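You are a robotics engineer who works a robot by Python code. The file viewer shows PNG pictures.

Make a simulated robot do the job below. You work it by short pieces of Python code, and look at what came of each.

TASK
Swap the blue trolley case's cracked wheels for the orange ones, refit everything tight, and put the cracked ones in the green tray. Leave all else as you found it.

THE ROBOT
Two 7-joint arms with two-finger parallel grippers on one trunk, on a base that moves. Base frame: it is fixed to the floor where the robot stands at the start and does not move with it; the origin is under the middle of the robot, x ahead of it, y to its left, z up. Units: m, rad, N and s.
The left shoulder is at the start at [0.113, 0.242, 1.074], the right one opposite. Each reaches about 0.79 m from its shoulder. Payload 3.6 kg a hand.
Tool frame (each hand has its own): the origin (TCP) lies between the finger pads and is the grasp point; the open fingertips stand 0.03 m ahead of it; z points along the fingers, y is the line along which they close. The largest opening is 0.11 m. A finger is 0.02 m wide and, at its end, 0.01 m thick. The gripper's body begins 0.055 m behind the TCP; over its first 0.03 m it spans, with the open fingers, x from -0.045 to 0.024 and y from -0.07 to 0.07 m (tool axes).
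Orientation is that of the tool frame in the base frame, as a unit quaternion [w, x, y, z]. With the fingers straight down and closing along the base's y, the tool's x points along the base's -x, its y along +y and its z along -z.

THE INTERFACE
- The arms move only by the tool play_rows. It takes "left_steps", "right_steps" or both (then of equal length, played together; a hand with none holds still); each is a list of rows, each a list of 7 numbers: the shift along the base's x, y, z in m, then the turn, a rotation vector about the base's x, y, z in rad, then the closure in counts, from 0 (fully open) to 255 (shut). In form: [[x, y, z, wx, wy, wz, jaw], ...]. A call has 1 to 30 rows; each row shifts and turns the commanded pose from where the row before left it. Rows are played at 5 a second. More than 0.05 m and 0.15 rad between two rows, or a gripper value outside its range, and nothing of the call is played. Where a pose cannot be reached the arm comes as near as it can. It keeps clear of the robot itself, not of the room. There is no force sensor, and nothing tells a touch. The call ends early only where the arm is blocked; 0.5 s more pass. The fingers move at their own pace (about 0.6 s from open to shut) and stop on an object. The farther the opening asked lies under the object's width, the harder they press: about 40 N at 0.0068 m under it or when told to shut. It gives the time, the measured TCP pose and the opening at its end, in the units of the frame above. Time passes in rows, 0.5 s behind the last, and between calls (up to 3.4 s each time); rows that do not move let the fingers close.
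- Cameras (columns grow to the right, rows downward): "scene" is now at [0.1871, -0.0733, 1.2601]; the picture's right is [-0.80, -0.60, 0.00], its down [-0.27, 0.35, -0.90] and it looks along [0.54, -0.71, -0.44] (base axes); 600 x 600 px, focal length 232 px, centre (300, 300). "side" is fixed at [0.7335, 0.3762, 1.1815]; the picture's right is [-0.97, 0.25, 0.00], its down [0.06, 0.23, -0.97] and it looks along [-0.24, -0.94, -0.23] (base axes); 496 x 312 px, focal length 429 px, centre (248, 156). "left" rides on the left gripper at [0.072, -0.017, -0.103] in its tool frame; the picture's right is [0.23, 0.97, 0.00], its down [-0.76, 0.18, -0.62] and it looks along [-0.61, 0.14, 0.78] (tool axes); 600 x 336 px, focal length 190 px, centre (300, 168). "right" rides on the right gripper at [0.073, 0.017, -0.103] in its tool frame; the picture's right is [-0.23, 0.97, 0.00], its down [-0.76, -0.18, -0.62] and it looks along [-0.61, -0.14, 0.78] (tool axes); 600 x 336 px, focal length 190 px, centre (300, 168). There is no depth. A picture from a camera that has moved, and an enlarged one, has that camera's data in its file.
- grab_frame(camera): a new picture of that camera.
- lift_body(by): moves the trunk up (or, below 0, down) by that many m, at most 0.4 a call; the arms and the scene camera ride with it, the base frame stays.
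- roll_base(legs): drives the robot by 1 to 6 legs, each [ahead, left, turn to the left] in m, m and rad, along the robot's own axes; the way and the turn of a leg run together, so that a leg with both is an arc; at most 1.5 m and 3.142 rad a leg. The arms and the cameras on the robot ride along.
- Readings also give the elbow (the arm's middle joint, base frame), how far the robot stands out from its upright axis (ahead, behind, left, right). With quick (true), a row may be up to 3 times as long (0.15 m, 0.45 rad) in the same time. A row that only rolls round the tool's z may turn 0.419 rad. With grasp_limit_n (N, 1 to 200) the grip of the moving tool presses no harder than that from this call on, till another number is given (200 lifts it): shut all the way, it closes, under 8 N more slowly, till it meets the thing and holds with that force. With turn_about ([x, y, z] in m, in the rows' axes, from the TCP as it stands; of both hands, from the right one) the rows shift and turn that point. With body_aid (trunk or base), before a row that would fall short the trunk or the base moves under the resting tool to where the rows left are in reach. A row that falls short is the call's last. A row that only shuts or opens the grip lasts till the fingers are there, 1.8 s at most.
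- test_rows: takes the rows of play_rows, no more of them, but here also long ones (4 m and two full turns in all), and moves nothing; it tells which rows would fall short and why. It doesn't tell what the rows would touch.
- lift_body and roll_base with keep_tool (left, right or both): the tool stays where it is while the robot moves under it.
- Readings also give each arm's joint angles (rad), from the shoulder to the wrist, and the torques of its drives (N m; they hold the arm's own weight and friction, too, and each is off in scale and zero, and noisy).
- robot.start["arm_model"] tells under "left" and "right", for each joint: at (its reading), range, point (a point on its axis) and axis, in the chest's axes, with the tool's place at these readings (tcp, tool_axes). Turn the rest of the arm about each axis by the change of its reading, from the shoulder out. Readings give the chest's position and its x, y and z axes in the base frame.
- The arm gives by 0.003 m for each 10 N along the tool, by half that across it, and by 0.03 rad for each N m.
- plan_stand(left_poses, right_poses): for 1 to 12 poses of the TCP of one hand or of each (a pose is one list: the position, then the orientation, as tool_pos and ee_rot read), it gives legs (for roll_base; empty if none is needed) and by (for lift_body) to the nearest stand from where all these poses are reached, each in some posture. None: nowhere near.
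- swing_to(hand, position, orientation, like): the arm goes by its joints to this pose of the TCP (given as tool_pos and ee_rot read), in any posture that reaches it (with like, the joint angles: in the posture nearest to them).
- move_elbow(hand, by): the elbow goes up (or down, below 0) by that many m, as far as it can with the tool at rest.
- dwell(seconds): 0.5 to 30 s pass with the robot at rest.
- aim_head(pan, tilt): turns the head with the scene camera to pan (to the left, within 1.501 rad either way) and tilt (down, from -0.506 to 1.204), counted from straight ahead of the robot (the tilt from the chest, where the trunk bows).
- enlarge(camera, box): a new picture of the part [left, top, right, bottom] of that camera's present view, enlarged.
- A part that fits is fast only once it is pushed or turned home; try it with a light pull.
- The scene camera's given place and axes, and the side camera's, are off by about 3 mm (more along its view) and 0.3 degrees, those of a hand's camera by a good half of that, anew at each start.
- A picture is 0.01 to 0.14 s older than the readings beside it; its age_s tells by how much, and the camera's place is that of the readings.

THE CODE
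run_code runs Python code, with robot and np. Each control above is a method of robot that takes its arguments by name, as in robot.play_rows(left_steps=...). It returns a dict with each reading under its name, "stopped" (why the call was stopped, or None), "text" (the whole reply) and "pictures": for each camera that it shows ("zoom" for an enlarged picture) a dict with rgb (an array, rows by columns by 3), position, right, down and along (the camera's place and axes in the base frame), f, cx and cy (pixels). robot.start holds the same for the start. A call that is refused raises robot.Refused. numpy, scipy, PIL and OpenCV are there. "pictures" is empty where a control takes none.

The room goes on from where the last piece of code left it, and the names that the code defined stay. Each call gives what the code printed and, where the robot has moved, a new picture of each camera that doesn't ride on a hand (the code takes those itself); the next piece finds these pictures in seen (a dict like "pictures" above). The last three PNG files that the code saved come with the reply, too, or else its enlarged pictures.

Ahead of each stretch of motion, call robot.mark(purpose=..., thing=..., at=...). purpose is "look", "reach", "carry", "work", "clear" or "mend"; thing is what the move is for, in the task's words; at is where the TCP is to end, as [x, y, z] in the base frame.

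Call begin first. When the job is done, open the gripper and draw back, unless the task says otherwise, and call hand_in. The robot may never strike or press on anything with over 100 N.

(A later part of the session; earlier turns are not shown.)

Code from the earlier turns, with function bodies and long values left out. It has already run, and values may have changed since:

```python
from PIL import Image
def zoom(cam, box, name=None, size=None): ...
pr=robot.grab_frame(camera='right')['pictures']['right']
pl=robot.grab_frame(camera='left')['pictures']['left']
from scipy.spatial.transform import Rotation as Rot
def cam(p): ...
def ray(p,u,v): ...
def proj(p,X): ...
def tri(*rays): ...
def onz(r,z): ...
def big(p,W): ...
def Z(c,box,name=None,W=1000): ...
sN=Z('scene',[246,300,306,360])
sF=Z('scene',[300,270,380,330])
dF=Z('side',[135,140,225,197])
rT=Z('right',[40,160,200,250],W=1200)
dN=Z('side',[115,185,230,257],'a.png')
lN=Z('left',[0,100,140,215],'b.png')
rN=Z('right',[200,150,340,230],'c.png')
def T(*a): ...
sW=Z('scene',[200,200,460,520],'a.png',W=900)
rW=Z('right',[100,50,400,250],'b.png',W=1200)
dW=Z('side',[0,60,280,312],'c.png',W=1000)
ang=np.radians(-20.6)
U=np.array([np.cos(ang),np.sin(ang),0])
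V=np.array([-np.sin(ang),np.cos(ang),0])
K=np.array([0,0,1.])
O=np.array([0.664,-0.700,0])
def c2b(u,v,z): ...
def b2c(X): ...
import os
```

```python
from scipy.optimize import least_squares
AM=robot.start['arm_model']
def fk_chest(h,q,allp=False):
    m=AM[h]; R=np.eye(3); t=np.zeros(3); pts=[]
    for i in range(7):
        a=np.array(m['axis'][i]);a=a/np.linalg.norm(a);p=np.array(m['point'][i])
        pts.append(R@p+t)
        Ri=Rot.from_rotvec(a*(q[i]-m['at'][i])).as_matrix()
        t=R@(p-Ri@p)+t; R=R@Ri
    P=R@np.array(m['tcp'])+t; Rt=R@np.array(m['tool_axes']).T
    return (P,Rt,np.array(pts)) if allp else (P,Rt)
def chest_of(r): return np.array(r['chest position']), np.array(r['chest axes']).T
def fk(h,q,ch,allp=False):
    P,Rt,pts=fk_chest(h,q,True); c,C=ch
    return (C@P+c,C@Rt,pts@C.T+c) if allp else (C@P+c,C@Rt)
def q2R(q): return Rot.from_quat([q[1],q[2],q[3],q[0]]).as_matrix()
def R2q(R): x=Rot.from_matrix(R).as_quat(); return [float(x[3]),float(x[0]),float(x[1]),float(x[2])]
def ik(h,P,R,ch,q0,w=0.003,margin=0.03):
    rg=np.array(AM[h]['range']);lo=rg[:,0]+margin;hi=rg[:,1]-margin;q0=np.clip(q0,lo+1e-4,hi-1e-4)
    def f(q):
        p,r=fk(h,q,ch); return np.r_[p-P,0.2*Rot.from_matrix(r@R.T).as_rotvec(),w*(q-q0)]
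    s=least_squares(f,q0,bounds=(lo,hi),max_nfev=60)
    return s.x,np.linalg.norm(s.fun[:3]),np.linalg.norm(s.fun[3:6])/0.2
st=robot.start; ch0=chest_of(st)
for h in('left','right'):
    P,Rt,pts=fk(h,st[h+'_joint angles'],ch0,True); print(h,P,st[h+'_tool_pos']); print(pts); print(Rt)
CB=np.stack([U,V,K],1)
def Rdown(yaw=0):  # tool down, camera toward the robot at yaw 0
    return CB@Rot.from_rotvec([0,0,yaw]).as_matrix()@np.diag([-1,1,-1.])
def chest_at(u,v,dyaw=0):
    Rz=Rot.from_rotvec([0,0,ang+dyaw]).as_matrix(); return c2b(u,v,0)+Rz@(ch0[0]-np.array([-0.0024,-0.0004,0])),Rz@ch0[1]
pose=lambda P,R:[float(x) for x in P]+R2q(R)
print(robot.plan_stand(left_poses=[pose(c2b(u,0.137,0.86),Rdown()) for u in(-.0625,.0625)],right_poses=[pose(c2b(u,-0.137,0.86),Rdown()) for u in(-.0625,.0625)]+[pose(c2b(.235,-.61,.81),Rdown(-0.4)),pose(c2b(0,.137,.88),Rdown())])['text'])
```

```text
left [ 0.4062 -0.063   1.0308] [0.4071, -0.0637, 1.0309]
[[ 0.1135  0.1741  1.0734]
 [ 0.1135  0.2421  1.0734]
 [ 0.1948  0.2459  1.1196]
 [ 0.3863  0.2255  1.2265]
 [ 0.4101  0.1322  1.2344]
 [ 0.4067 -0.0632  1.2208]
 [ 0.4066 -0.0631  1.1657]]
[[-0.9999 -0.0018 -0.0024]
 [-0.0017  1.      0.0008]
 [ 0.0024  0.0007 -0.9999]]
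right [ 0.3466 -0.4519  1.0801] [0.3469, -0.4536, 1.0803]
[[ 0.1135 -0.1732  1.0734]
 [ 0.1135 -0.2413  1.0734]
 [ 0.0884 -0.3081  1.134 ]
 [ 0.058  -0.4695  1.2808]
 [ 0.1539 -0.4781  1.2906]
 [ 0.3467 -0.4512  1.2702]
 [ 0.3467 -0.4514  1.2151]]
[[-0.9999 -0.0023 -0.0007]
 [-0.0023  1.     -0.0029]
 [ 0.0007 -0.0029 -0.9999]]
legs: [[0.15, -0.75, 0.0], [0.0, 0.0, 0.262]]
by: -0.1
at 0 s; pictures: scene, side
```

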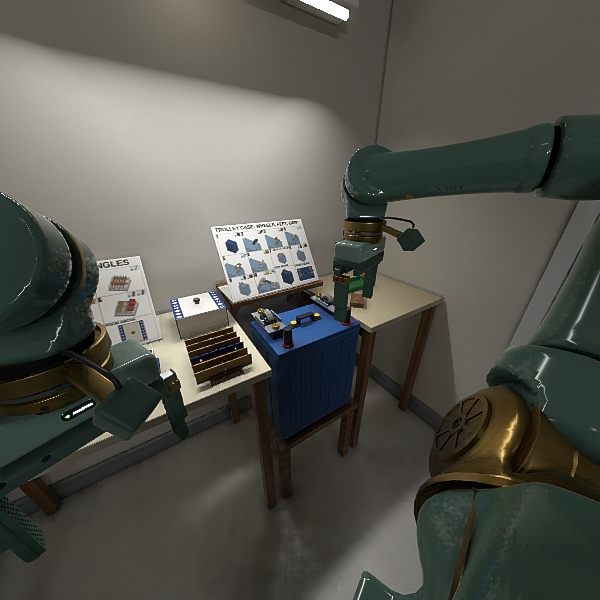

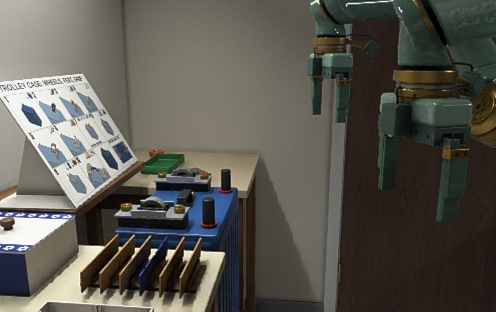

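```python
def Rtool(zc,xc):
    z=CB@np.array(zc,float);z/=np.linalg.norm(z);x=CB@np.array(xc,float);x-=z*(x@z);x/=np.linalg.norm(x);return np.stack([x,np.cross(z,x),z],1)
rad=np.radians
def tiltR(az,th,camup=True):
    # tool points toward azimuth az (case frame, 0=+u, 90=+v), th from straight down
    h=np.array([np.cos(rad(az)),np.sin(rad(az)),0]); z=h*np.sin(rad(th))-K*np.cos(rad(th)); x=h*np.cos(rad(th))+K*np.sin(rad(th))
    return Rtool(z,x if camup else -x)
def tip2tcp(tip,R): return tip-0.03*R[:,2]
cases=[('left','A near',c2b(-.0625,.137,.832),Rdown()),('left','A far',c2b(.0625,.137,.832),Rdown()),
('right','B near',c2b(-.0625,-.137,.832),Rdown()),('right','B far',c2b(.0625,-.137,.832),Rdown()),
('left','A axle',c2b(0,.165,.828),tiltR(-90,55)),('left','A axle out',c2b(0,.21,.828),tiltR(-90,55)),('left','B axle',c2b(0,-.11,.828),tiltR(-90,55)),
('right','A wheel',c2b(0,.137,.848),Rdown()),('right','A wheel t20',c2b(0,.137,.848),tiltR(0,20,False)),
('right','far orange',c2b(.24,-.615,.78),tiltR(-30,45)),('right','near orange',c2b(.275,-.29,.78),tiltR(20,45)),('right','tray',c2b(.15,-.42,.82),Rdown())]
rng=np.random.default_rng(0)
def best_ik(h,P,R,ch,n=4):
    b=None
    for i in range(n):
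        q0=np.array(st[h+'_joint angles']) if i==0 else np.array([rng.uniform(0.5,2),rng.uniform(0.5,2),rng.uniform(-1.5,1.5),1.2,rng.uniform(-2.8,2.8),rng.uniform(-2,2),rng.uniform(-2,2)])
        q,e,er=ik(h,P,R,ch,q0,w=0.0005)
        if b is None or e+er*.2<b[1]+b[2]*.2: b=(q,e,er)
        if e<.001 and er<.005: break
    return b
for s in [(-.52,-.05,0),(-.52,-.1,0),(-.5,-.08,0),(-.52,-.12,.15)]:
    ch=chest_at(*s); print(s)
    for h,n,tip,R in cases:
        P=tip2tcp(tip,R); q,e,er=best_ik(h,P,R,ch)
        sh=ch[0]+ch[1]@np.array(AM[h]['point'][1]); print('   ',n,round(e,3),round(er,3),round(np.linalg.norm(P-0.19*R[:,2]-sh),3),np.round(q,2))
```

```text
(-0.52, -0.05, 0)
    A near 0.0 0.0 0.347 [ 1.96  0.82 -1.79  2.11  2.09 -1.7   1.8 ]
    A far 0.0 0.0 0.47 [ 1.91  0.61 -1.74  1.55  2.16 -1.73  1.46]
    B near 0.018 0.083 0.375 [-1.12  2.54  1.3   2.08  2.06 -1.51  1.89]
    B far 0.0 0.0 0.492 [ 2.05  0.31 -1.98  1.43  2.28 -1.52  1.48]
    A axle 0.0 0.0 0.448 [ 1.72  1.13 -1.8   1.66  2.83 -1.1   1.9 ]
    A axle out 0.0 0.0 0.465 [ 1.54  1.19 -1.56  1.57  2.83 -1.29  1.93]
    B axle 0.0 0.0 0.439 [ 1.8   0.49 -1.9   1.71  2.37 -0.46  2.33]
    A wheel 0.012 0.059 0.589 [ 1.82 -0.37 -1.57  0.89  2.12 -1.82  1.84]
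    A wheel t20 0.001 0.006 0.54 [ 1.78 -0.37 -1.57  1.13  1.76 -1.87  2.1 ]
    far orange 0.0 0.0 0.582 [ 1.54  0.78 -1.49  0.72 -2.34  0.78  0.56]
    near orange 0.0 0.0 0.553 [ 1.33 -0.32  1.    1.01  2.45  1.35 -1.4 ]
    tray 0.0 0.0 0.57 [ 1.42  0.47 -0.57  0.86  1.61 -2.35  0.94]
(-0.52, -0.1, 0)
    A near 0.0 0.0 0.342 [ 1.97  0.97 -1.8   2.13  2.09 -1.72  1.67]
    A far 0.0 0.0 0.467 [ 1.9   0.73 -1.74  1.56  2.16 -1.74  1.37]
    B near 0.0 0.0 0.398 [ 1.98  0.34 -1.8   1.89  2.13 -1.62  2.02]
    B far 0.0 0.0 0.51 [ 1.53  0.17 -1.16  1.32  2.02 -2.3   1.88]
    A axle 0.0 0.0 0.468 [ 1.52  1.19 -1.53  1.56  2.83 -1.32  1.94]
    A axle out 0.0 0.0 0.489 [ 1.28  1.2  -1.21  1.45  2.83 -1.53  2.  ]
    B axle 0.0 0.0 0.428 [ 1.75  0.64 -1.84  1.76  2.39 -0.57  2.29]
    A wheel 0.037 0.174 0.626 [ 1.81 -0.37 -1.57  0.95 -2.11  1.67 -2.32]
    A wheel t20 0.027 0.128 0.58 [ 1.77 -0.37 -1.57  1.15  1.67 -1.71  2.05]
    far orange 0.0 0.0 0.563 [ 1.56 -0.09  1.56  0.93 -0.78 -0.79  2.81]
    near orange 0.0 0.0 0.55 [ 1.5   0.49 -1.39  1.03  1.3  -0.78 -2.64]
    tray 0.0 0.0 0.561 [ 1.32  0.22 -0.13  0.95  2.28  2.64  2.01]
(-0.5, -0.08, 0)
    A near 0.0 0.0 0.323 [ 1.97  0.94 -1.81  2.21  2.08 -1.71  1.77]
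    A far 0.0 0.0 0.448 [ 1.91  0.73 -1.75  1.66  2.15 -1.73  1.46]
    B near 0.0 0.0 0.371 [ 1.76  0.43 -1.56  2.01  2.12 -1.92  2.2 ]
    B far 0.0 0.0 0.483 [ 1.39  0.2  -0.99  1.48  2.1  -2.57  2.09]
    A axle 0.0 0.0 0.442 [ 1.66  1.23 -1.74  1.69  2.83 -1.17  1.89]
    A axle out 0.0 0.0 0.462 [ 1.4   1.27 -1.4   1.59  2.83 -1.38  1.94]
    B axle 0.0 0.0 0.413 [ 1.82  0.6  -1.94  1.83  2.34 -0.44  2.33]
    A wheel 0.024 0.111 0.598 [ 1.82 -0.37 -1.57  0.98 -2.14  1.75 -2.33]
    A wheel t20 0.016 0.073 0.553 [ 1.77 -0.37 -1.57  1.21  1.72 -1.81  2.15]
    far orange 0.0 0.0 0.553 [-1.07  2.54  0.29  1.02  1.44 -0.34 -1.57]
    near orange 0.0 0.0 0.532 [ 1.65  0.6  -1.72  1.18  1.34 -0.62 -2.51]
    tray 0.0 0.0 0.544 [-1.04  2.54  0.87  1.08  2.46 -1.45  0.73]
(-0.52, -0.12, 0.15)
    A near 0.0 0.0 0.38 [ 1.92  0.77 -1.75  1.97  2.11 -1.73  1.57]
    A far 0.0 0.0 0.505 [ 1.88  0.49 -1.71  1.35  2.18 -1.76  1.25]
    B near 0.0 0.0 0.369 [ 1.95  0.5  -1.77  2.02 -2.04  1.67 -1.99]
    B far 0.0 0.0 0.478 [ 1.8   0.43 -1.59  1.51 -2.2   1.87 -2.51]
    A axle 0.0 0.0 0.503 [ 1.53  0.93 -1.49  1.36  2.83 -1.45  1.99]
    A axle out 0.0 0.0 0.523 [ 1.42  0.94 -1.28  1.24  2.83 -1.67  2.04]
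    B axle 0.0 0.0 0.462 [ 1.69  0.46 -1.75  1.59  2.46 -0.73  2.25]
    A wheel 0.015 0.071 0.604 [ 1.82 -0.37 -1.57  0.79 -2.15  1.8  -2.4 ]
    A wheel t20 0.005 0.026 0.561 [ 1.78 -0.37 -1.57  1.02 -2.56  1.85 -2.18]
    far orange 0.0 0.0 0.532 [ 1.2   1.04 -1.01  1.17  0.94 -1.08 -1.85]
    near orange 0.0 0.0 0.517 [ 2.06 -0.21  2.54  1.28 -0.82 -0.74  1.5 ]
    tray 0.0 0.0 0.526 [-0.82  2.53  0.41  1.21  2.69 -1.2   0.61]
at 0 s; pictures: none, as the robot has not moved
```

```python
cases2=[c for c in cases if c[1] in('A far','B far','A axle out','B axle','A wheel','A wheel t20','far orange','tray')]+[('right','A wheel t35',c2b(0,.137,.848),tiltR(0,35,False))]
for s in [(-.52,-.05,0.1),(-.52,-.06,0.18),(-.52,-.02,0.05)]:
    ch=chest_at(*s); print(s)
    for h,n,tip,R in cases2:
        P=tip2tcp(tip,R); q,e,er=best_ik(h,P,R,ch)
        sh=ch[0]+ch[1]@np.array(AM[h]['point'][1]); print('   ',n,round(e,3),round(er,3),round(np.linalg.norm(P-0.19*R[:,2]-sh),3),np.round(q,2))
print(c2b(-.52,-.05,0))
```

```text
(-0.52, -0.05, 0.1)
    A far 0.0 0.0 0.496 [ 1.89  0.43 -1.73  1.4   2.18 -1.74  1.4 ]
    B far 0.0 0.0 0.466 [ 1.84  0.54 -1.65  1.57 -2.13  1.81 -2.58]
    A axle out 0.0 0.0 0.483 [ 1.59  1.01 -1.59  1.48  2.83 -1.32  1.96]
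    B axle 0.0 0.0 0.465 [ 1.74  0.34 -1.83  1.58  2.4  -0.57  2.33]
    A wheel 0.0 0.0 0.563 [ 1.92 -0.29 -1.74  0.92  2.3  -1.77  1.85]
    A wheel t20 0.0 0.0 0.516 [ 1.53 -0.26 -1.27  1.28  1.63 -2.27  2.28]
    far orange 0.0 0.0 0.568 [ 1.31  0.96 -1.07  0.88  1.04 -0.89 -2.17]
    tray 0.0 0.0 0.55 [-0.89  2.53  0.41  1.04  2.78 -1.27  0.44]
    A wheel t35 0.0 0.0 0.489 [ 1.13 -0.37 -1.05  1.44  1.03 -2.53  2.18]
(-0.52, -0.06, 0.18)
    A far 0.0 0.0 0.516 [ 1.88  0.31 -1.72  1.28  2.19 -1.75  1.33]
    B far 0.0 0.0 0.448 [-1.07  2.54  1.16  1.66  2.2  -1.53  1.62]
    A axle out 0.0 0.0 0.503 [ 1.58  0.87 -1.55  1.36  2.83 -1.4   1.99]
    B axle 0.0 0.0 0.483 [ 1.71  0.25 -1.78  1.48  2.43 -0.66  2.3 ]
    A wheel 0.0 0.0 0.55 [ 1.61 -0.21 -1.21  1.04  1.97 -2.25  2.15]
    A wheel t20 0.0 0.0 0.504 [ 1.96 -0.15 -1.78  1.36 -2.27  1.71 -1.94]
    far orange 0.0 0.0 0.553 [ 1.19  1.1  -1.    1.01  1.04 -0.91 -2.09]
    tray 0.0 0.0 0.534 [-0.77  2.48  0.21  1.16  2.83 -1.17  0.39]
    A wheel t35 0.0 0.0 0.478 [ 1.82 -0.16 -1.7   1.5   1.63 -1.97  2.52]
(-0.52, -0.02, 0.05)
    A far 0.0 0.0 0.488 [ 1.9   0.45 -1.74  1.45  2.18 -1.73  1.47]
    B far 0.0 0.0 0.47 [ 2.15  0.45 -2.1   1.55 -1.67  1.42 -2.53]
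    A axle out 0.0 0.0 0.463 [ 1.67  1.06 -1.72  1.59  2.83 -1.18  1.92]
    B axle 0.0 0.0 0.461 [ 1.79  0.33 -1.89  1.6   2.39 -0.47  2.35]
    A wheel 0.0 0.0 0.554 [ 1.52 -0.33 -1.07  1.    1.87 -2.4   2.12]
    A wheel t20 0.0 0.0 0.504 [ 1.74 -0.19 -1.53  1.35  1.77 -1.97  2.23]
    far orange 0.0 0.0 0.588 [ 1.42  0.27  1.16  0.63  2.24  0.91 -0.61]
    tray 0.0 0.0 0.568 [-1.    2.53  0.57  0.88  2.74 -1.39  0.42]
    A wheel t35 0.0 0.0 0.476 [ 1.95 -0.23 -1.82  1.52  1.64 -1.77  2.42]
[ 0.1597 -0.5638  0.    ]
at 0 s; pictures: none, as the robot has not moved
```

```python
tgt=c2b(-.525,-.055,0)[:2]; th=ang+0.13
d=tgt-np.array(st['robot x, y, heading'][:2]); c,s=np.cos(-th/2),np.sin(-th/2)
leg=np.array([[c,-s],[s,c]])@d/(np.sin(th/2)/(th/2))
robot.mark(purpose='reach',thing="blue trolley case",at=[float(x) for x in c2b(-.11,-.06,1.03)])
r=robot.roll_base(legs=[[float(leg[0]),float(leg[1]),float(th)]])
print(tgt,th); print(r['text'])
r=robot.aim_head(pan=-0.25,tilt=0.8); print(r['text']); last=r
```

```text
[ 0.1532 -0.5668] -0.22953782591083188
time_s: 3.6
left_tool_pos: [0.5339, -0.7238, 1.0306]
left_ee_rot: [0.0, 0.121, 0.993, 0.0]
left_opening: 0.1101
left_joint angles: [2.351, 0.04, -1.623, 1.66, 2.655, -1.815, 2.159]
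left_joint torques: [12.79, 4.27, 5.92, -3.69, 0.15, -0.04, -0.14]
left_elbow: [0.5824, -0.4362, 1.2296]
right_tool_pos: [0.3829, -1.0863, 1.0795]
right_ee_rot: [0.0, 0.12, 0.993, 0.0]
right_opening: 0.1101
right_joint angles: [0.656, 2.346, -0.271, 2.012, 2.852, -1.768, 0.684]
right_joint torques: [4.44, 9.12, 5.51, -3.91, 0.16, 0.11, 0.14]
right_elbow: [0.0976, -1.0335, 1.2827]
trunk travel left (down, up): [-0.192, 0.571]
robot x, y, heading: [0.1569, -0.5624, -0.24]
stands out: [0.472, 0.302, 0.3, 0.541]
chest position: [0.2452, -0.5866, 1.0784]
chest axes: [[0.9371, -0.2312, -0.2615], [0.2397, 0.9708, 0.0006], [0.2537, -0.0633, 0.9652]]
head pan, tilt: [-0.922, 0.456]
time_s: 5.0
left_tool_pos: [0.5345, -0.7212, 1.0312]
left_ee_rot: [0.0, 0.121, 0.993, 0.0]
left_opening: 0.1101
left_joint angles: [2.351, 0.04, -1.623, 1.66, 2.655, -1.815, 2.159]
left_joint torques: [12.72, 4.07, 5.93, -3.67, 0.07, -0.02, -0.16]
left_elbow: [0.5824, -0.4362, 1.2296]
right_tool_pos: [0.3833, -1.0853, 1.0801]
right_ee_rot: [0.0, 0.12, 0.993, 0.0]
right_opening: 0.1101
right_joint angles: [0.656, 2.346, -0.271, 2.012, 2.852, -1.768, 0.684]
right_joint torques: [4.49, 8.95, 5.45, -4.0, 0.13, 0.12, 0.12]
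right_elbow: [0.0976, -1.0335, 1.2827]
trunk travel left (down, up): [-0.192, 0.571]
robot x, y, heading: [0.1569, -0.562, -0.24]
stands out: [0.472, 0.302, 0.3, 0.54]
chest position: [0.2467, -0.5856, 1.0776]
chest axes: [[0.9371, -0.2312, -0.2613], [0.2396, 0.9709, 0.0002], [0.2537, -0.0628, 0.9652]]
head pan, tilt: [-0.25, 0.798]
at 5 s; pictures: scene, side
```

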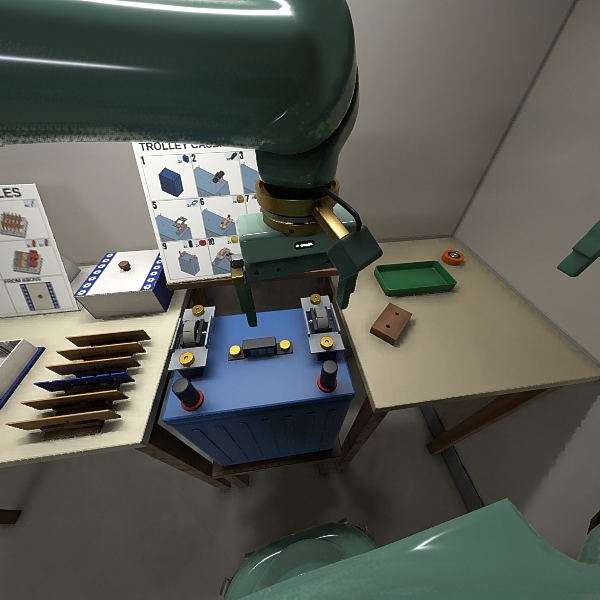

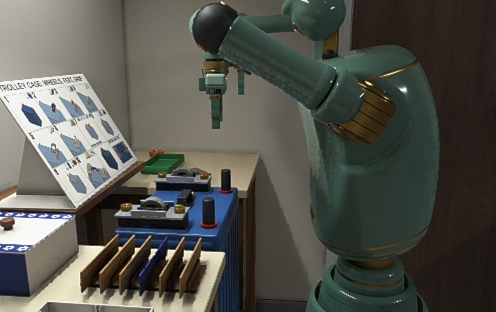

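```python
s1A=Z('scene',[150,295,250,395],'a.png',1200)
s1B=Z('scene',[275,285,375,385],'b.png',1200)
l1=big(robot.grab_frame(camera='left')['pictures']['left'],1200); Image.fromarray(l1['rgb']).save('c.png')
print({k:v for k,v in s1A.items() if k!='rgb'})
```

```text
{'position': array([ 0.3533, -0.6325,  1.2303]), 'right': array([-0.4726, -0.8813, -0.0001]), 'down': array([-0.6314,  0.3386, -0.6977]), 'along': array([ 0.6149, -0.3297, -0.7164]), 'f': 2786.4, 'cx': 1800.0, 'cy': 60.0, 'age_s': 0.028}
at 5 s; pictures: a.png, b.png, c.png
```

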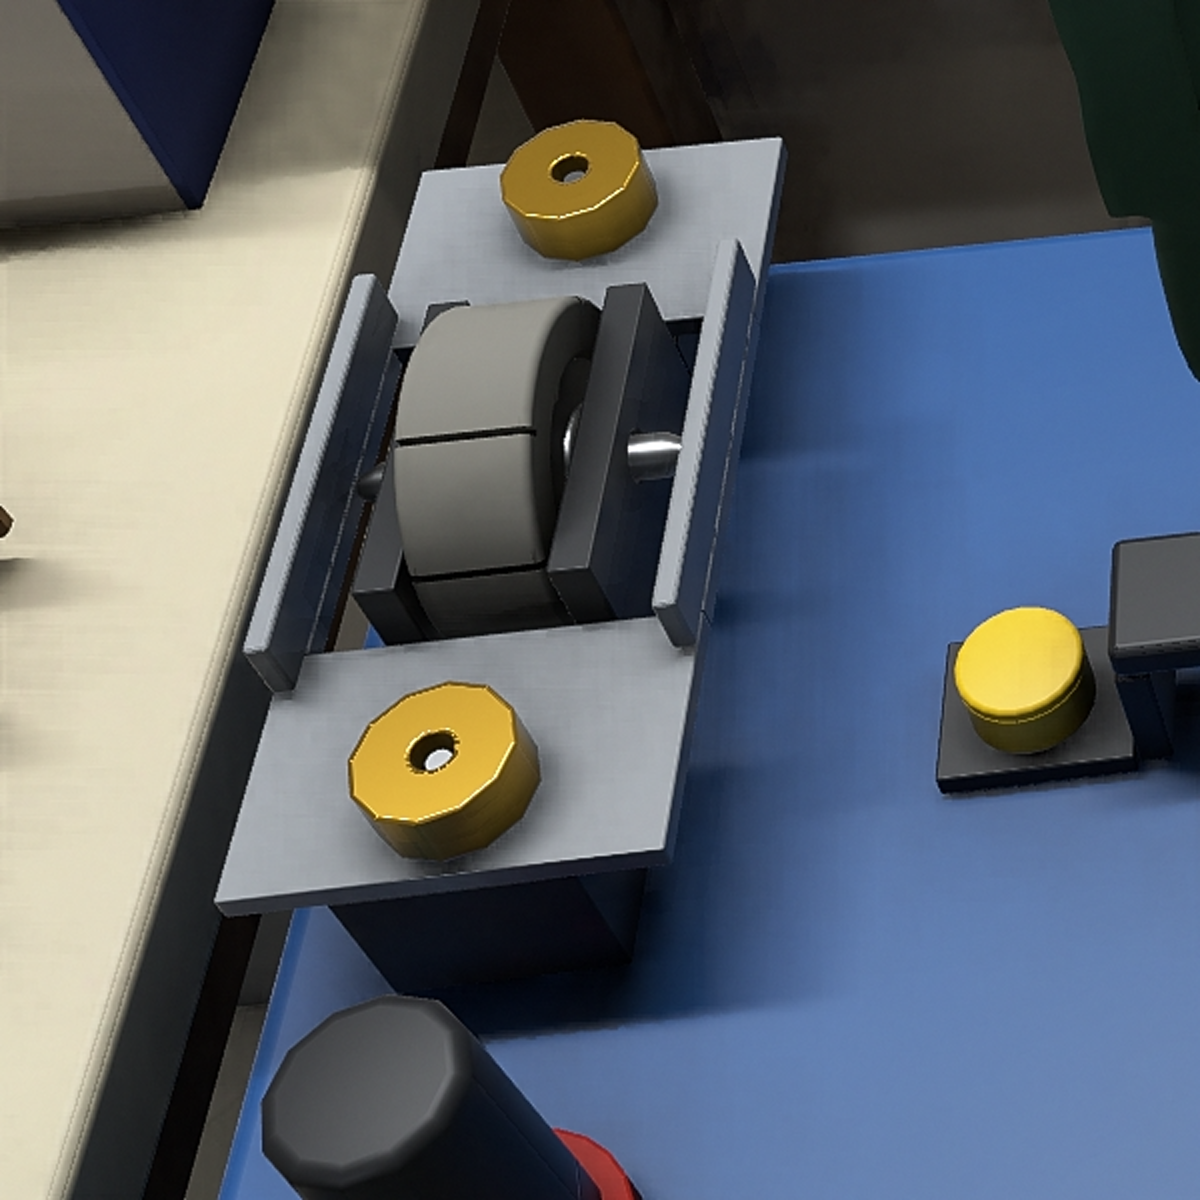

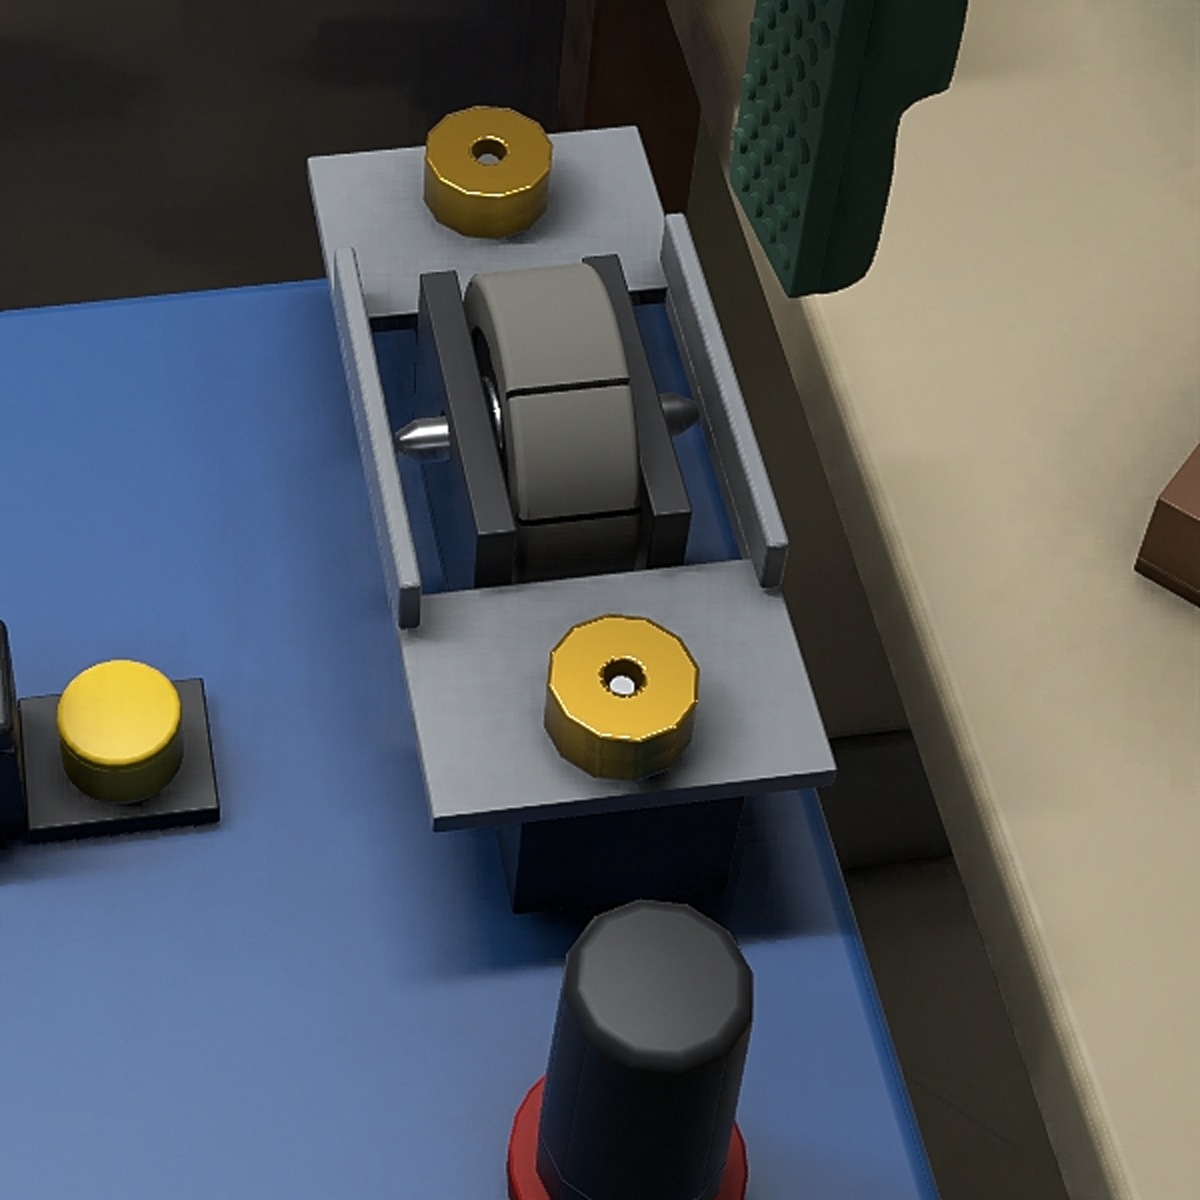

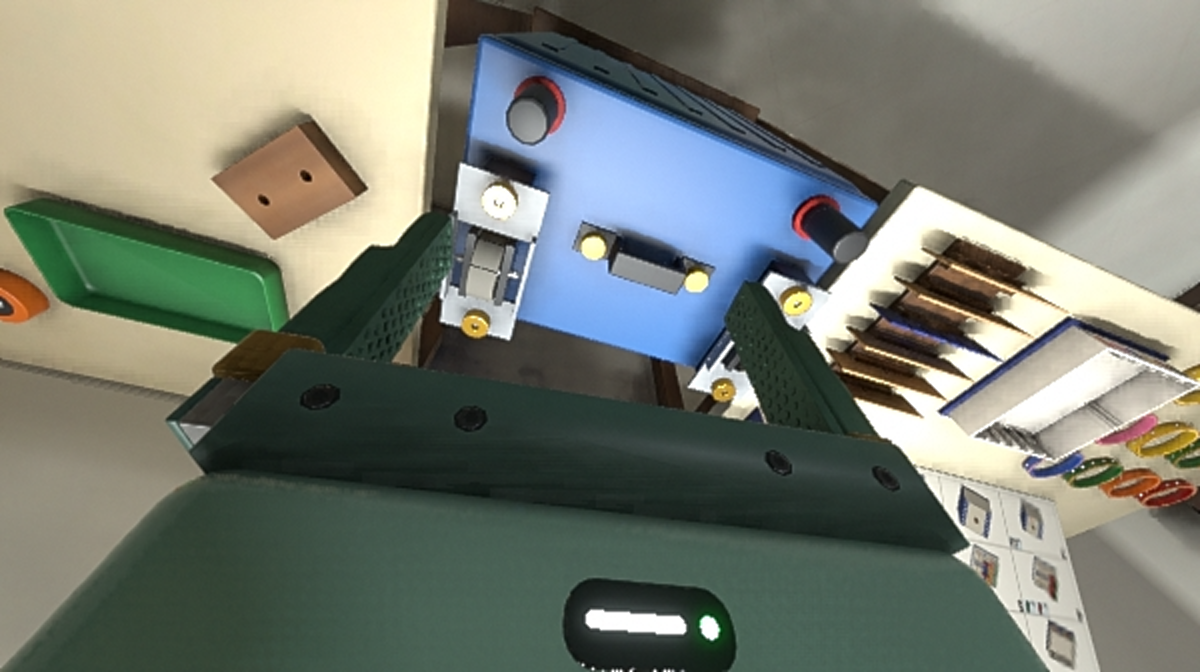

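```python
l1B=Z('left',[165,72,335,177],'a.png',1500)
l1A=Z('left',[320,115,460,215],'b.png',1200)
l1T=Z('left',[0,40,220,180],'c.png',1200)
```

```text
at 5 s; pictures: a.png, b.png, c.png
```

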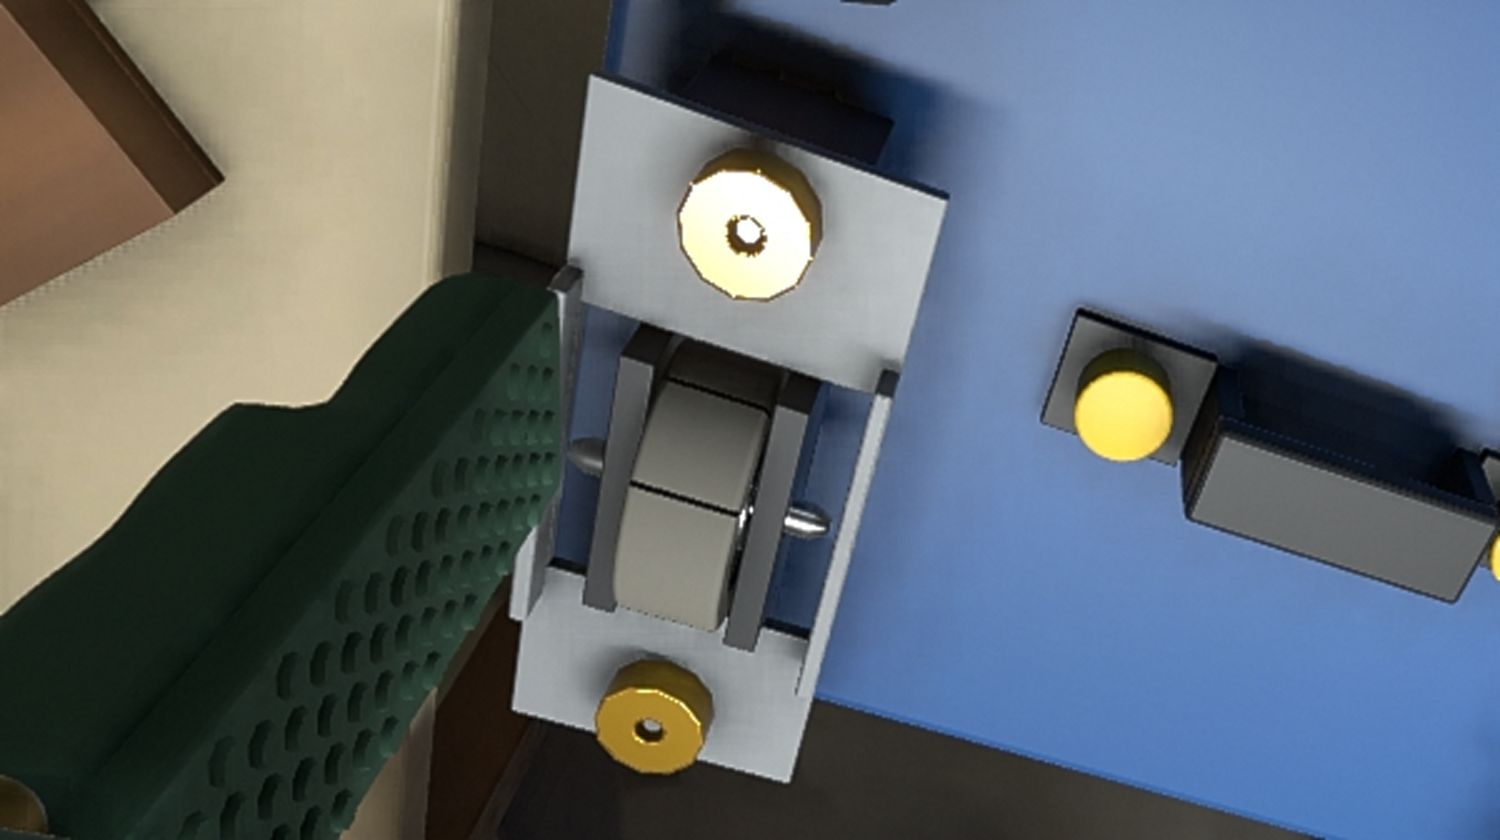

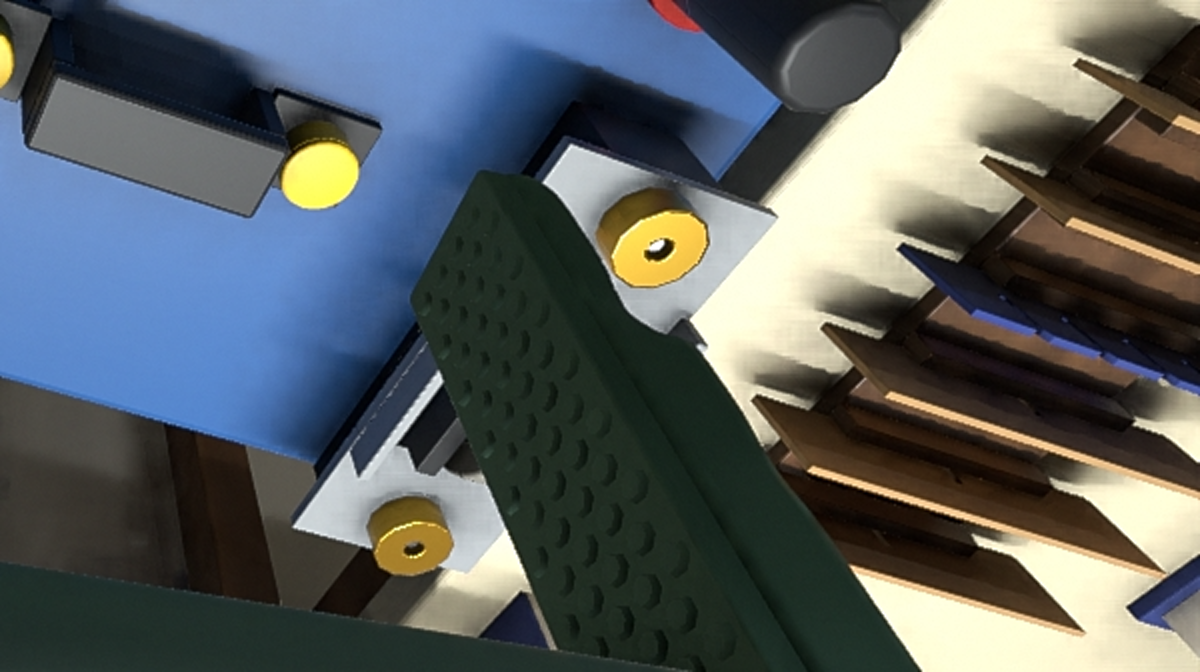

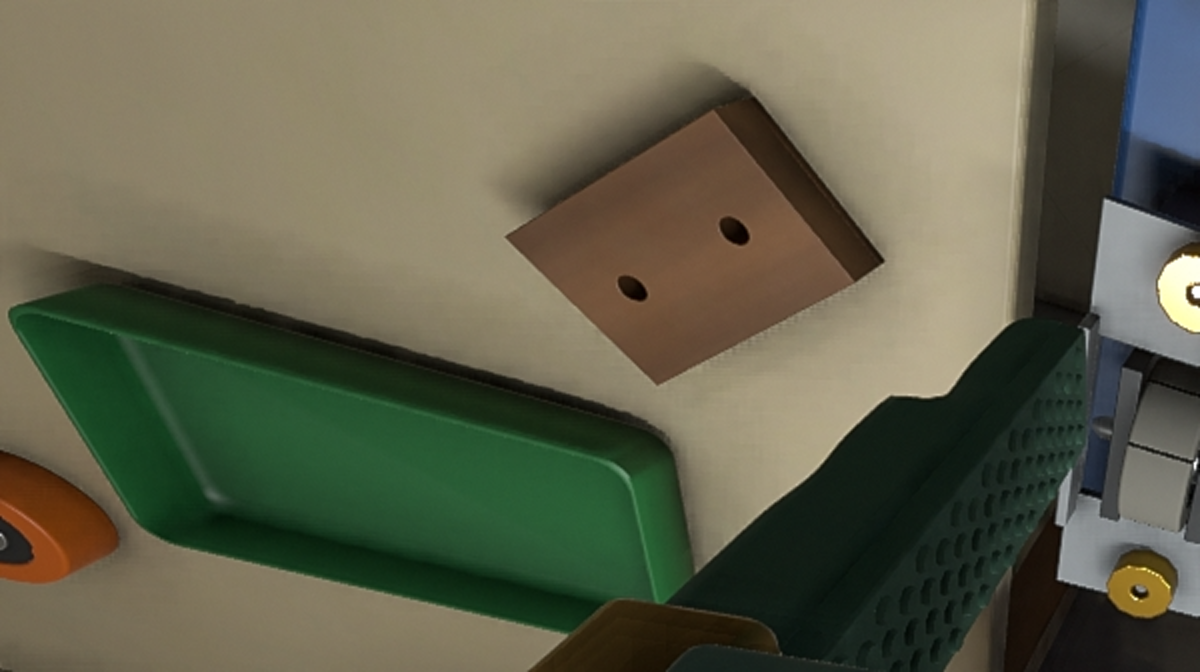

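```python
G0=dict(x0=.664,y0=-.700,ang=ang,hv=.137,zc=.796,zp=.830,pl=.077,pw=.031,nu=.0625,zn=.842,rl=.04,zr=.843,cl=.031,co=.018,ci=.012,zk=.845,za=.835,al=.028,hl=.074,zs=.84,zh=.826)
def mpoint(g,key):
    side,kind,su,sv=key; s=1 if side=='A' else -1
    loc={'nut':(g['nu'],0,g['zn']),'plate':(g['pl'],g['pw'],g['zp']),'co':(g['cl'],g['co'],g['zk']),'ci':(g['cl'],g['ci'],g['zk']),
         'rib':(g['rl'],g['pw'],g['zr']),'hb':(g['hl'],g['co'],g['zc']),'ht':(g['hl'],g['co'],g['zh']),'ax':(0,g['al'],g['za']),'stud':(g['nu'],0,g['zs'])}[kind]
    u=su*loc[0]; v=s*g['hv']+sv*loc[1]; c,sn=np.cos(g['ang']),np.sin(g['ang'])
    return np.array([g['x0']+c*u-sn*v,g['y0']+sn*u+c*v,loc[2]])
OBS=[]
def add(p,camn,shot,lst,sig=1.5):
    meta={k:p[k] for k in('position','right','down','along','f','cx','cy')}
    for key,u,v in lst: OBS.append((meta,camn,shot,key,u,v,sig))
A=lambda k,a,b:('A',k,a,b); B=lambda k,a,b:('B',k,a,b)
add(s1A,'scene','s1',[(A('nut',1,0),569,168),(A('nut',-1,0),433,751),(A('plate',1,1),422,171),(A('plate',1,-1),781,138),(A('plate',-1,1),216,901),(A('plate',-1,-1),664,849),
 (A('ci',-1,-1),549,571),(A('co',-1,-1),587,568),(A('ci',1,-1),607,287),(A('co',1,-1),643,284),(A('co',-1,1),354,593),(A('ci',-1,1),392,590),(A('co',1,1),430,304),(A('ci',1,1),468,301),
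 (A('rib',1,-1),739,240),(A('rib',-1,-1),677,605),(A('rib',1,1),355,275),(A('rib',-1,1),246,654),(A('hb',-1,-1),633,960)])
add(s1B,'scene','s1',[(B('nut',1,0),489,151),(B('nut',-1,0),623,678),(B('plate',1,1),308,158),(B('plate',1,-1),636,126),(B('plate',-1,1),434,818),(B('plate',-1,-1),835,769),
 (B('co',1,1),420,273),(B('ci',1,1),455,270),(B('co',-1,1),478,534),(B('ci',-1,1),515,531),(B('ci',1,-1),583,257),(B('co',1,-1),617,254),(B('ci',-1,-1),653,515),(B('co',-1,-1),690,512),
 (B('rib',1,1),334,250),(B('rib',-1,1),399,586),(B('rib',1,-1),684,214),(B('rib',-1,-1),788,545),(B('hb',-1,1),515,912),(B('ax',0,1),397,438),(B('ax',0,-1),699,412)])
add(l1B,'left','l1',[(B('nut',-1,0),746,235),(B('nut',1,0),648,730),(B('plate',-1,-1),590,75),(B('plate',-1,1),945,199),(B('plate',1,-1),513,709),(B('plate',1,1),789,782),
 (B('co',-1,-1),621,357),(B('ci',-1,-1),657,366),(B('co',1,-1),583,603),(B('ci',1,-1),614,611),(B('ci',-1,1),775,404),(B('co',-1,1),809,414),(B('ci',1,1),724,643),(B('co',1,1),754,651),
 (B('ax',0,-1),568,449),(B('ax',0,1),830,526),(B('hb',-1,1),892,121)])
add(l1A,'left','l1',[(A('nut',-1,0),658,249),(A('nut',1,0),414,548),(A('plate',-1,-1),571,143),(A('plate',-1,1),776,217),(A('plate',1,-1),293,526),(A('plate',1,1),468,572)])
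add(sN,'scene','s0',[(A('nut',-1,0),498,414),(A('nut',1,0),249,165),(A('plate',-1,1),381,555),(A('plate',1,1),86,227),(A('plate',1,-1),361,150),(A('rib',-1,1),297,408),(A('rib',1,1),146,250),(A('hb',-1,1),457,669),(A('co',-1,1),345,369),(A('co',1,1),227,242),(A('rib',-1,-1),593,317)],2)
add(sF,'scene','s0',[(B('nut',1,0),236,424),(B('plate',1,1),131,464),(B('plate',-1,1),416,645),(B('rib',1,1),196,472),(B('rib',-1,1),341,563)],2)
add(dN,'side','d',[(A('nut',-1,0),562,193),(A('nut',1,0),99,177),(A('plate',-1,1),587,291),(A('plate',1,1),0,265),(A('plate',-1,-1),651,195),(A('rib',-1,1),443,236),(A('rib',1,1),136,224),(A('hb',-1,1),606,391),(A('hb',1,1),29,367),(A('co',1,1),191,203)],2)
add(dF,'side','d',[(B('nut',1,0),302,366),(B('nut',-1,0),768,381),(B('plate',1,1),209,449),(B('plate',-1,1),799,468),(B('plate',-1,-1),850,393),(B('rib',1,1),349,405),(B('rib',-1,1),655,413),(B('hb',1,1),233,557),(B('hb',-1,1),813,574)],2)
add(lN,'left','l0',[(A('nut',-1,0),71,281),(A('nut',1,0),136,468),(A('plate',-1,1),219,276),(A('plate',1,1),262,494),(A('hb',-1,1),256,213),(A('hb',1,1),291,431),(A('hb',-1,-1),136,168)],2)
add(rN,'right','r0',[(A('plate',-1,-1),572,336),(A('plate',-1,1),749,350)],2)
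add(sF,'scene','s0',[('h1',715,508),('h2',720,451),('b1',627,531),('b2',799,548),('b3',644,417)],2)
add(rT,'right','r0',[('h1',746,245),('h2',681,297),('b1',857,263),('b2',699,171),('b3',727,361),('b4',572,280),('or1',223,548)],2)
add(l1T,'left','l1',[('h1',734,231),('h2',632,288),('b1',852,281),('b2',714,110),('b3',657,385),('b4',505,236)],2)
add(dF,'side','d',[('or1',241,117),('b4',675,303)],2)
FREE0={'h1':(0.5513,-0.9709,0.8013),'h2':(0.5706,-1.0174,0.8012),'b1':(0.5682,-0.9345,0.8022),'b2':(0.5164,-0.9639,0.7985),'b3':(0.6038,-1.0213,0.8053),'b4':(.55,-1.05,.8),'or1':(0.6695,-1.3539,0.8017)}
CAMS=['scene','side','left','right']
def corr(p,e,n=None):
    M=np.stack([p['right'],p['down'],p['along']],1)
    Uu,_,Vt=np.linalg.svd(M);M=Uu@Vt
    pos=p['position']+M@e[:3]; M2=M@Rot.from_rotvec(e[3:]).as_matrix()
    if n is not None: pos=pos+n[:3]; M2=Rot.from_rotvec(n[3:]).as_matrix()@M2
    q=dict(p); q.update(position=pos,right=M2[:,0],down=M2[:,1],along=M2[:,2]); return q
def bundle(verbose=True):
    global G,CE,SN,FREE
    gk=list(G0); shots=sorted({o[2] for o in OBS}); fk_=list(FREE0)
    groups={}
    for o in OBS: groups.setdefault((id(o[0])),[]).append(o)
    def unpack(x):
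        g=dict(zip(gk,x[:len(gk)]));i=len(gk)
        ce={c:x[i+6*j:i+6*j+6] for j,c in enumerate(CAMS)};i+=24
        sn={s:x[i+6*j:i+6*j+6] for j,s in enumerate(shots)};i+=6*len(shots)
        fr={k:x[i+3*j:i+3*j+3] for j,k in enumerate(fk_)}
        return g,ce,sn,fr
    def res(x,det=False):
        g,ce,sn,fr=unpack(x);R=[];D=[]
        for L in groups.values():
            p=corr(L[0][0],ce[L[0][1]],sn[L[0][2]])
            X=np.array([fr[o[3]] if isinstance(o[3],str) else mpoint(g,o[3]) for o in L])
            e=proj(p,X)-np.array([[o[4],o[5]] for o in L]); R.append((e/np.array([[o[6]] for o in L])).ravel())
            if det: D+= [(o[2],o[3],ee) for o,ee in zip(L,e)]
        if det: return D
        for c in CAMS:
            k=1 if c in('scene','side') else .6; R.append(ce[c]/(k*np.array([.002,.002,.004,.004,.004,.004])))
        for s in shots: R.append(sn[s]/(np.array([.0007]*3+[.0012]*3)*(0.01 if s=='d' else 1)))
        R.append((x[:len(gk)]-np.array([G0[k] for k in gk]))/0.05)
        return np.concatenate(R)
    x0=np.r_[[G0[k] for k in gk],np.zeros(24+6*len(shots)),np.ravel([FREE0[k] for k in fk_])]
    s=least_squares(res,x0,loss='soft_l1',f_scale=2.5,x_scale=0.001,max_nfev=30)
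    G,CE,SN,FREE=unpack(s.x)
    sd=np.sqrt(np.diag(np.linalg.inv(s.jac.T@s.jac)))
    if verbose:
        print({k:(round(float(G[k]),4),round(float(d)*1000,1)) for k,d in zip(gk,sd)})
        for c in CAMS: print(c,CE[c]*1000)
        for k in shots: print(k,np.round(SN[k]*1000,1))
        D=res(s.x,True); print('rms',np.sqrt(np.mean([e@e for _,_,e in D])))
        for a,b,e in D:
            if np.linalg.norm(e)>4: print('  big',a,b,np.round(e,1))
bundle(); print(FREE)
```

```text
{'x0': (0.6648, 1.2), 'y0': (-0.6933, 1.1), 'ang': (-0.3579, 1.3), 'hv': (0.1349, 0.3), 'zc': (0.8012, 1.2), 'zp': (0.8351, 1.2), 'pl': (0.0766, 0.2), 'pw': (0.0338, 0.1), 'nu': (0.0619, 0.2), 'zn': (0.8474, 1.2), 'rl': (0.0395, 0.1), 'zr': (0.8476, 1.2), 'cl': (0.0306, 0.1), 'co': (0.0187, 0.1), 'ci': (0.0122, 0.1), 'zk': (0.8482, 1.2), 'za': (0.8377, 1.3), 'al': (0.0281, 0.2), 'hl': (0.0766, 0.2), 'zs': (0.84, 50.0), 'zh': (0.826, 50.0)}
scene [-3.4989 -1.7777 -5.264   0.1726 -2.3364  0.6373]
side [ 0.1619 -0.6416  1.0112  3.356  -1.1691 -0.6217]
left [-0.6083  0.3361  0.9576 -0.3793 -0.2726  0.3207]
right [-0.2938 -1.3266  1.3835  2.6121 -0.4408  1.0412]
d [-0. -0.  0. -0.  0.  0.]
l0 [-0.1 -0.1  0.1 -0.1  0.1  0.1]
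l1 [ 0.2 -0.2 -0.1  0.  -0.2 -0.2]
r0 [-0.3 -0.  -0.4  0.2  0.6 -0.3]
s0 [ 0.1  0.   0.3 -1.  -0.7 -0. ]
s1 [ 0.1  0.3 -0.   0.8  0.9  0.1]
rms 1.4242759248377335
{'h1': array([ 0.5504, -0.9657,  0.8038]), 'h2': array([ 0.5696, -1.0121,  0.8036]), 'b1': array([ 0.5687, -0.9328,  0.8025]), 'b2': array([ 0.5134, -0.9535,  0.8042]), 'b3': array([ 0.6066, -1.0236,  0.8033]), 'b4': array([ 0.5512, -1.0455,  0.804 ]), 'or1': array([ 0.6688, -1.3556,  0.8024])}
at 5 s; pictures: none, as the robot has not moved
```

```python
ang=float(G['ang']); U=np.array([np.cos(ang),np.sin(ang),0]); V=np.array([-np.sin(ang),np.cos(ang),0]); O=np.array([G['x0'],G['y0'],0]); CB=np.stack([U,V,K],1)
def camM(p): return np.stack([p['right'],p['down'],p['along']],1)
r1=robot.grab_frame(camera='right'); pr1=r1['pictures']['right']
print(r1.keys())
for nm,p,rd,h in[('l0',pl,st,'left'),('l1',l1,last,'left'),('r0',pr,st,'right'),('r1',pr1,last,'right')]:
    R=q2R(rd[h+'_ee_rot']); print(nm,R.T@(p['position']-np.array(rd[h+'_tool_pos'])), (R.T@camM(p)).T.ravel())
print(camM(pl).T@(pr['position']-pl['position']), camM(l1).T@(pr1['position']-l1['position']))
ch=chest_of(last)
for h in('left','right'): print(fk(h,last[h+'_joint angles'],ch)[0],last[h+'_tool_pos'])
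q,e,er=ik('left',c2b(-.062,.135,.92),Rdown(),ch,np.array(last['left_joint angles'])); print(q,e)
q,e,er=ik('left',c2b(.062,.135,.92),Rdown(),ch,np.array(last['left_joint angles'])); print(q,e)
t=robot.test_rows(left_steps=[[0.004,0.006,-0.004,0,0,-0.4,170]]*12); print(t['text'])
```

```text
dict_keys(['stopped', 'text', 'taken', 'pictures'])
l0 [ 0.0717 -0.016  -0.1027] [ 0.2252  0.9743 -0.0018 -0.7613  0.1747 -0.6244 -0.608   0.1419  0.781 ]
l1 [ 0.0731 -0.0173 -0.1028] [ 0.2284  0.9735 -0.0015 -0.7619  0.1778 -0.6228 -0.6061  0.1433  0.7824]
r0 [ 0.0726  0.0185 -0.104 ] [-0.2254  0.9743  0.0004 -0.7615 -0.1759 -0.6238 -0.6077 -0.141   0.7815]
r1 [ 0.0727  0.0174 -0.1035] [-0.2262  0.974   0.0034 -0.7619 -0.1748 -0.6236 -0.6069 -0.1437  0.7818]
[-0.3323 -0.078  -0.1271] [-0.3323 -0.0772 -0.1255]
[ 0.534  -0.7216  1.0301] [0.5345, -0.7212, 1.0312]
[ 0.3832 -1.085   1.0798] [0.3833, -1.0853, 1.0801]
[ 2.043   0.6439 -1.6996  1.9577  2.2962 -1.821   1.7545] 3.255308753922586e-05
[ 1.974   0.4015 -1.6736  1.3446  2.3098 -1.8861  1.4231] 3.833285883534424e-05
every row is in reach
at 5 s; pictures: scene, side
```

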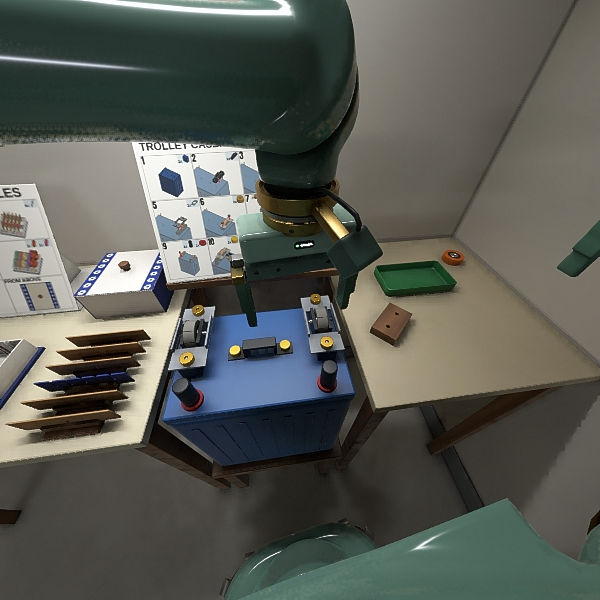

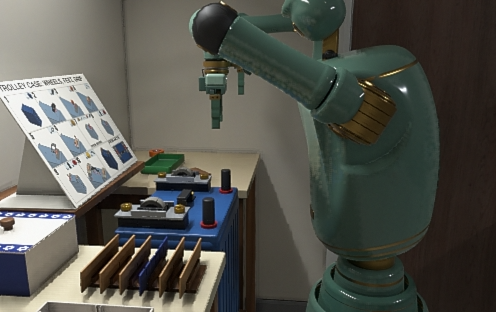

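```python
CMD={'left':[np.array([0.5341,-0.7218,1.0307]),q2R(last['left_ee_rot']),0.0],'right':[np.array([0.3832,-1.0853,1.0799]),q2R(last['right_ee_rot']),0.0]}
LOG=[]
def jaw(w): return float(np.clip(255*(1-w/0.11),0,255))
def rv(a): return Rot.from_rotvec(a).as_matrix()
def rvec(R): return Rot.from_matrix(R).as_rotvec()
def seg(state,P=None,R=None,w=None,n=None,turn=None,vmax=0.04,wmax=0.14,ease=True,jawend=1.0):
    """rows from state [P,R,jaw] to a target; turn = explicit rotation vector"""
    P0,R0,j0=state; P1=P0 if P is None else np.array(P,float)
    tv=np.array(turn,float) if turn is not None else (np.zeros(3) if R is None else rvec(R@R0.T))
    j1=j0 if w is None else jaw(w)
    d=np.linalg.norm(P1-P0);a=np.linalg.norm(tv)
    def prof(n):
        if not ease or n<4: return np.ones(n)/n
        x=np.ones(n); x[0]=x[-1]=0.5; return x/x.sum()
    if n is None:
        n=1
        while prof(n).max()*d>vmax or prof(n).max()*a>wmax: n+=1
    f=prof(n); c=np.cumsum(f)
    rows=[[*((P1-P0)*f[i]),*(tv*f[i]),j0+(j1-j0)*min(1,c[i]/jawend)] for i in range(n)]
    state[0]=P1;state[1]=rv(tv)@R0;state[2]=j1
    return rows
def S(h): return [CMD[h][0].copy(),CMD[h][1].copy(),CMD[h][2]]
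def hold(s,n=1,w=None):
    if w is not None: s[2]=jaw(w)
    return [[0,0,0,0,0,0,s[2]] for _ in range(n)]
def apply(h,rows):
    for r_ in rows: CMD[h][0]=CMD[h][0]+np.array(r_[:3]);CMD[h][1]=rv(np.array(r_[3:6]))@CMD[h][1];CMD[h][2]=r_[6]
def show(r,hs):
    for h in hs:
        P=np.array(r[h+'_tool_pos']);R=q2R(r[h+'_ee_rot'])
        print(f"t={r['time_s']} {h} uvz",b2c(P),'err mm',np.round(CB.T@(P-CMD[h][0])*1000,1),'mrad',np.round(CB.T@rvec(R@CMD[h][1].T)*1000),'open',r[h+'_opening'],'q',r[h+'_joint angles'],'tq',r[h+'_joint torques'])
def play(L=None,Rr=None,quiet=False,**kw):
    global last
    if L is not None and Rr is not None:
        n=max(len(L),len(Rr)); L=L+[[0]*6+[L[-1][6]]]*(n-len(L)); Rr=Rr+[[0]*6+[Rr[-1][6]]]*(n-len(Rr))
    n=len(L if L is not None else Rr); hs=[h for h,x in(('left',L),('right',Rr)) if x is not None]
    for i in range(0,n,30):
        a={h+'_steps':[[float(y) for y in x] for x in rows[i:i+30]] for h,rows in(('left',L),('right',Rr)) if rows is not None}
        r=robot.play_rows(**a,**kw); last=r
        if r['stopped']:
            print('STOPPED',r['stopped']); print(r['text']); raise RuntimeError('stopped')
        for h in hs: apply(h,a[h+'_steps'])
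        extra=[l for l in r['text'].split('\n') if l.split(':')[0] not in r and l.strip()]
        if extra: print(extra)
    for h in hs: LOG.append((h,CMD[h][0].copy(),CMD[h][1].copy(),{k:v for k,v in r.items() if k!='pictures'}))
    if not quiet: show(r,hs)
    return r
def test(L=None,Rr=None):
    if L is not None and Rr is not None:
        n=max(len(L),len(Rr)); L=L+[[0]*6+[L[-1][6]]]*(n-len(L)); Rr=Rr+[[0]*6+[Rr[-1][6]]]*(n-len(Rr))
    a={h+'_steps':[[float(y) for y in x] for x in rows] for h,rows in(('left',L),('right',Rr)) if rows is not None}
    return robot.test_rows(**a)['text']
def mark(p,t,at): robot.mark(purpose=p,thing=t,at=[float(x) for x in at])
def cc(p,c): return corr(p,CE[c])
# phase of the nuts' corners
for nm,p,vs in[(A('nut',-1,0),s1A,[(487,686),(349,767),(416,826)]),(A('nut',1,0),s1A,[(615,122),(527,216),(564,217)]),(B('nut',-1,0),s1B,[(651,621),(697,683),(635,742)]),(B('nut',1,0),s1B,[(500,197),(462,194),(553,158)])]:
    pc=corr(p,CE['scene'],SN['s1']); c=mpoint(G,nm)
    o=[CB.T@(onz(ray(pc,*v),G['zn'])-c) for v in vs]; print(nm,[(round(np.degrees(np.arctan2(x[1],x[0]))%30,1),round(np.hypot(x[0],x[1]),4)) for x in o])
```

```text
('A', 'nut', -1, 0) [(np.float64(1.0), np.float64(0.0126)), (np.float64(5.0), np.float64(0.0125)), (np.float64(0.2), np.float64(0.013))]
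('A', 'nut', 1, 0) [(np.float64(29.3), np.float64(0.0128)), (np.float64(2.9), np.float64(0.0126)), (np.float64(4.9), np.float64(0.0124))]
('B', 'nut', -1, 0) [(np.float64(25.7), np.float64(0.0124)), (np.float64(16.4), np.float64(0.0121)), (np.float64(26.4), np.float64(0.0126))]
('B', 'nut', 1, 0) [(np.float64(29.3), np.float64(0.0129)), (np.float64(26.8), np.float64(0.0133)), (np.float64(12.2), np.float64(0.0127))]
at 5 s; pictures: none, as the robot has not moved
```

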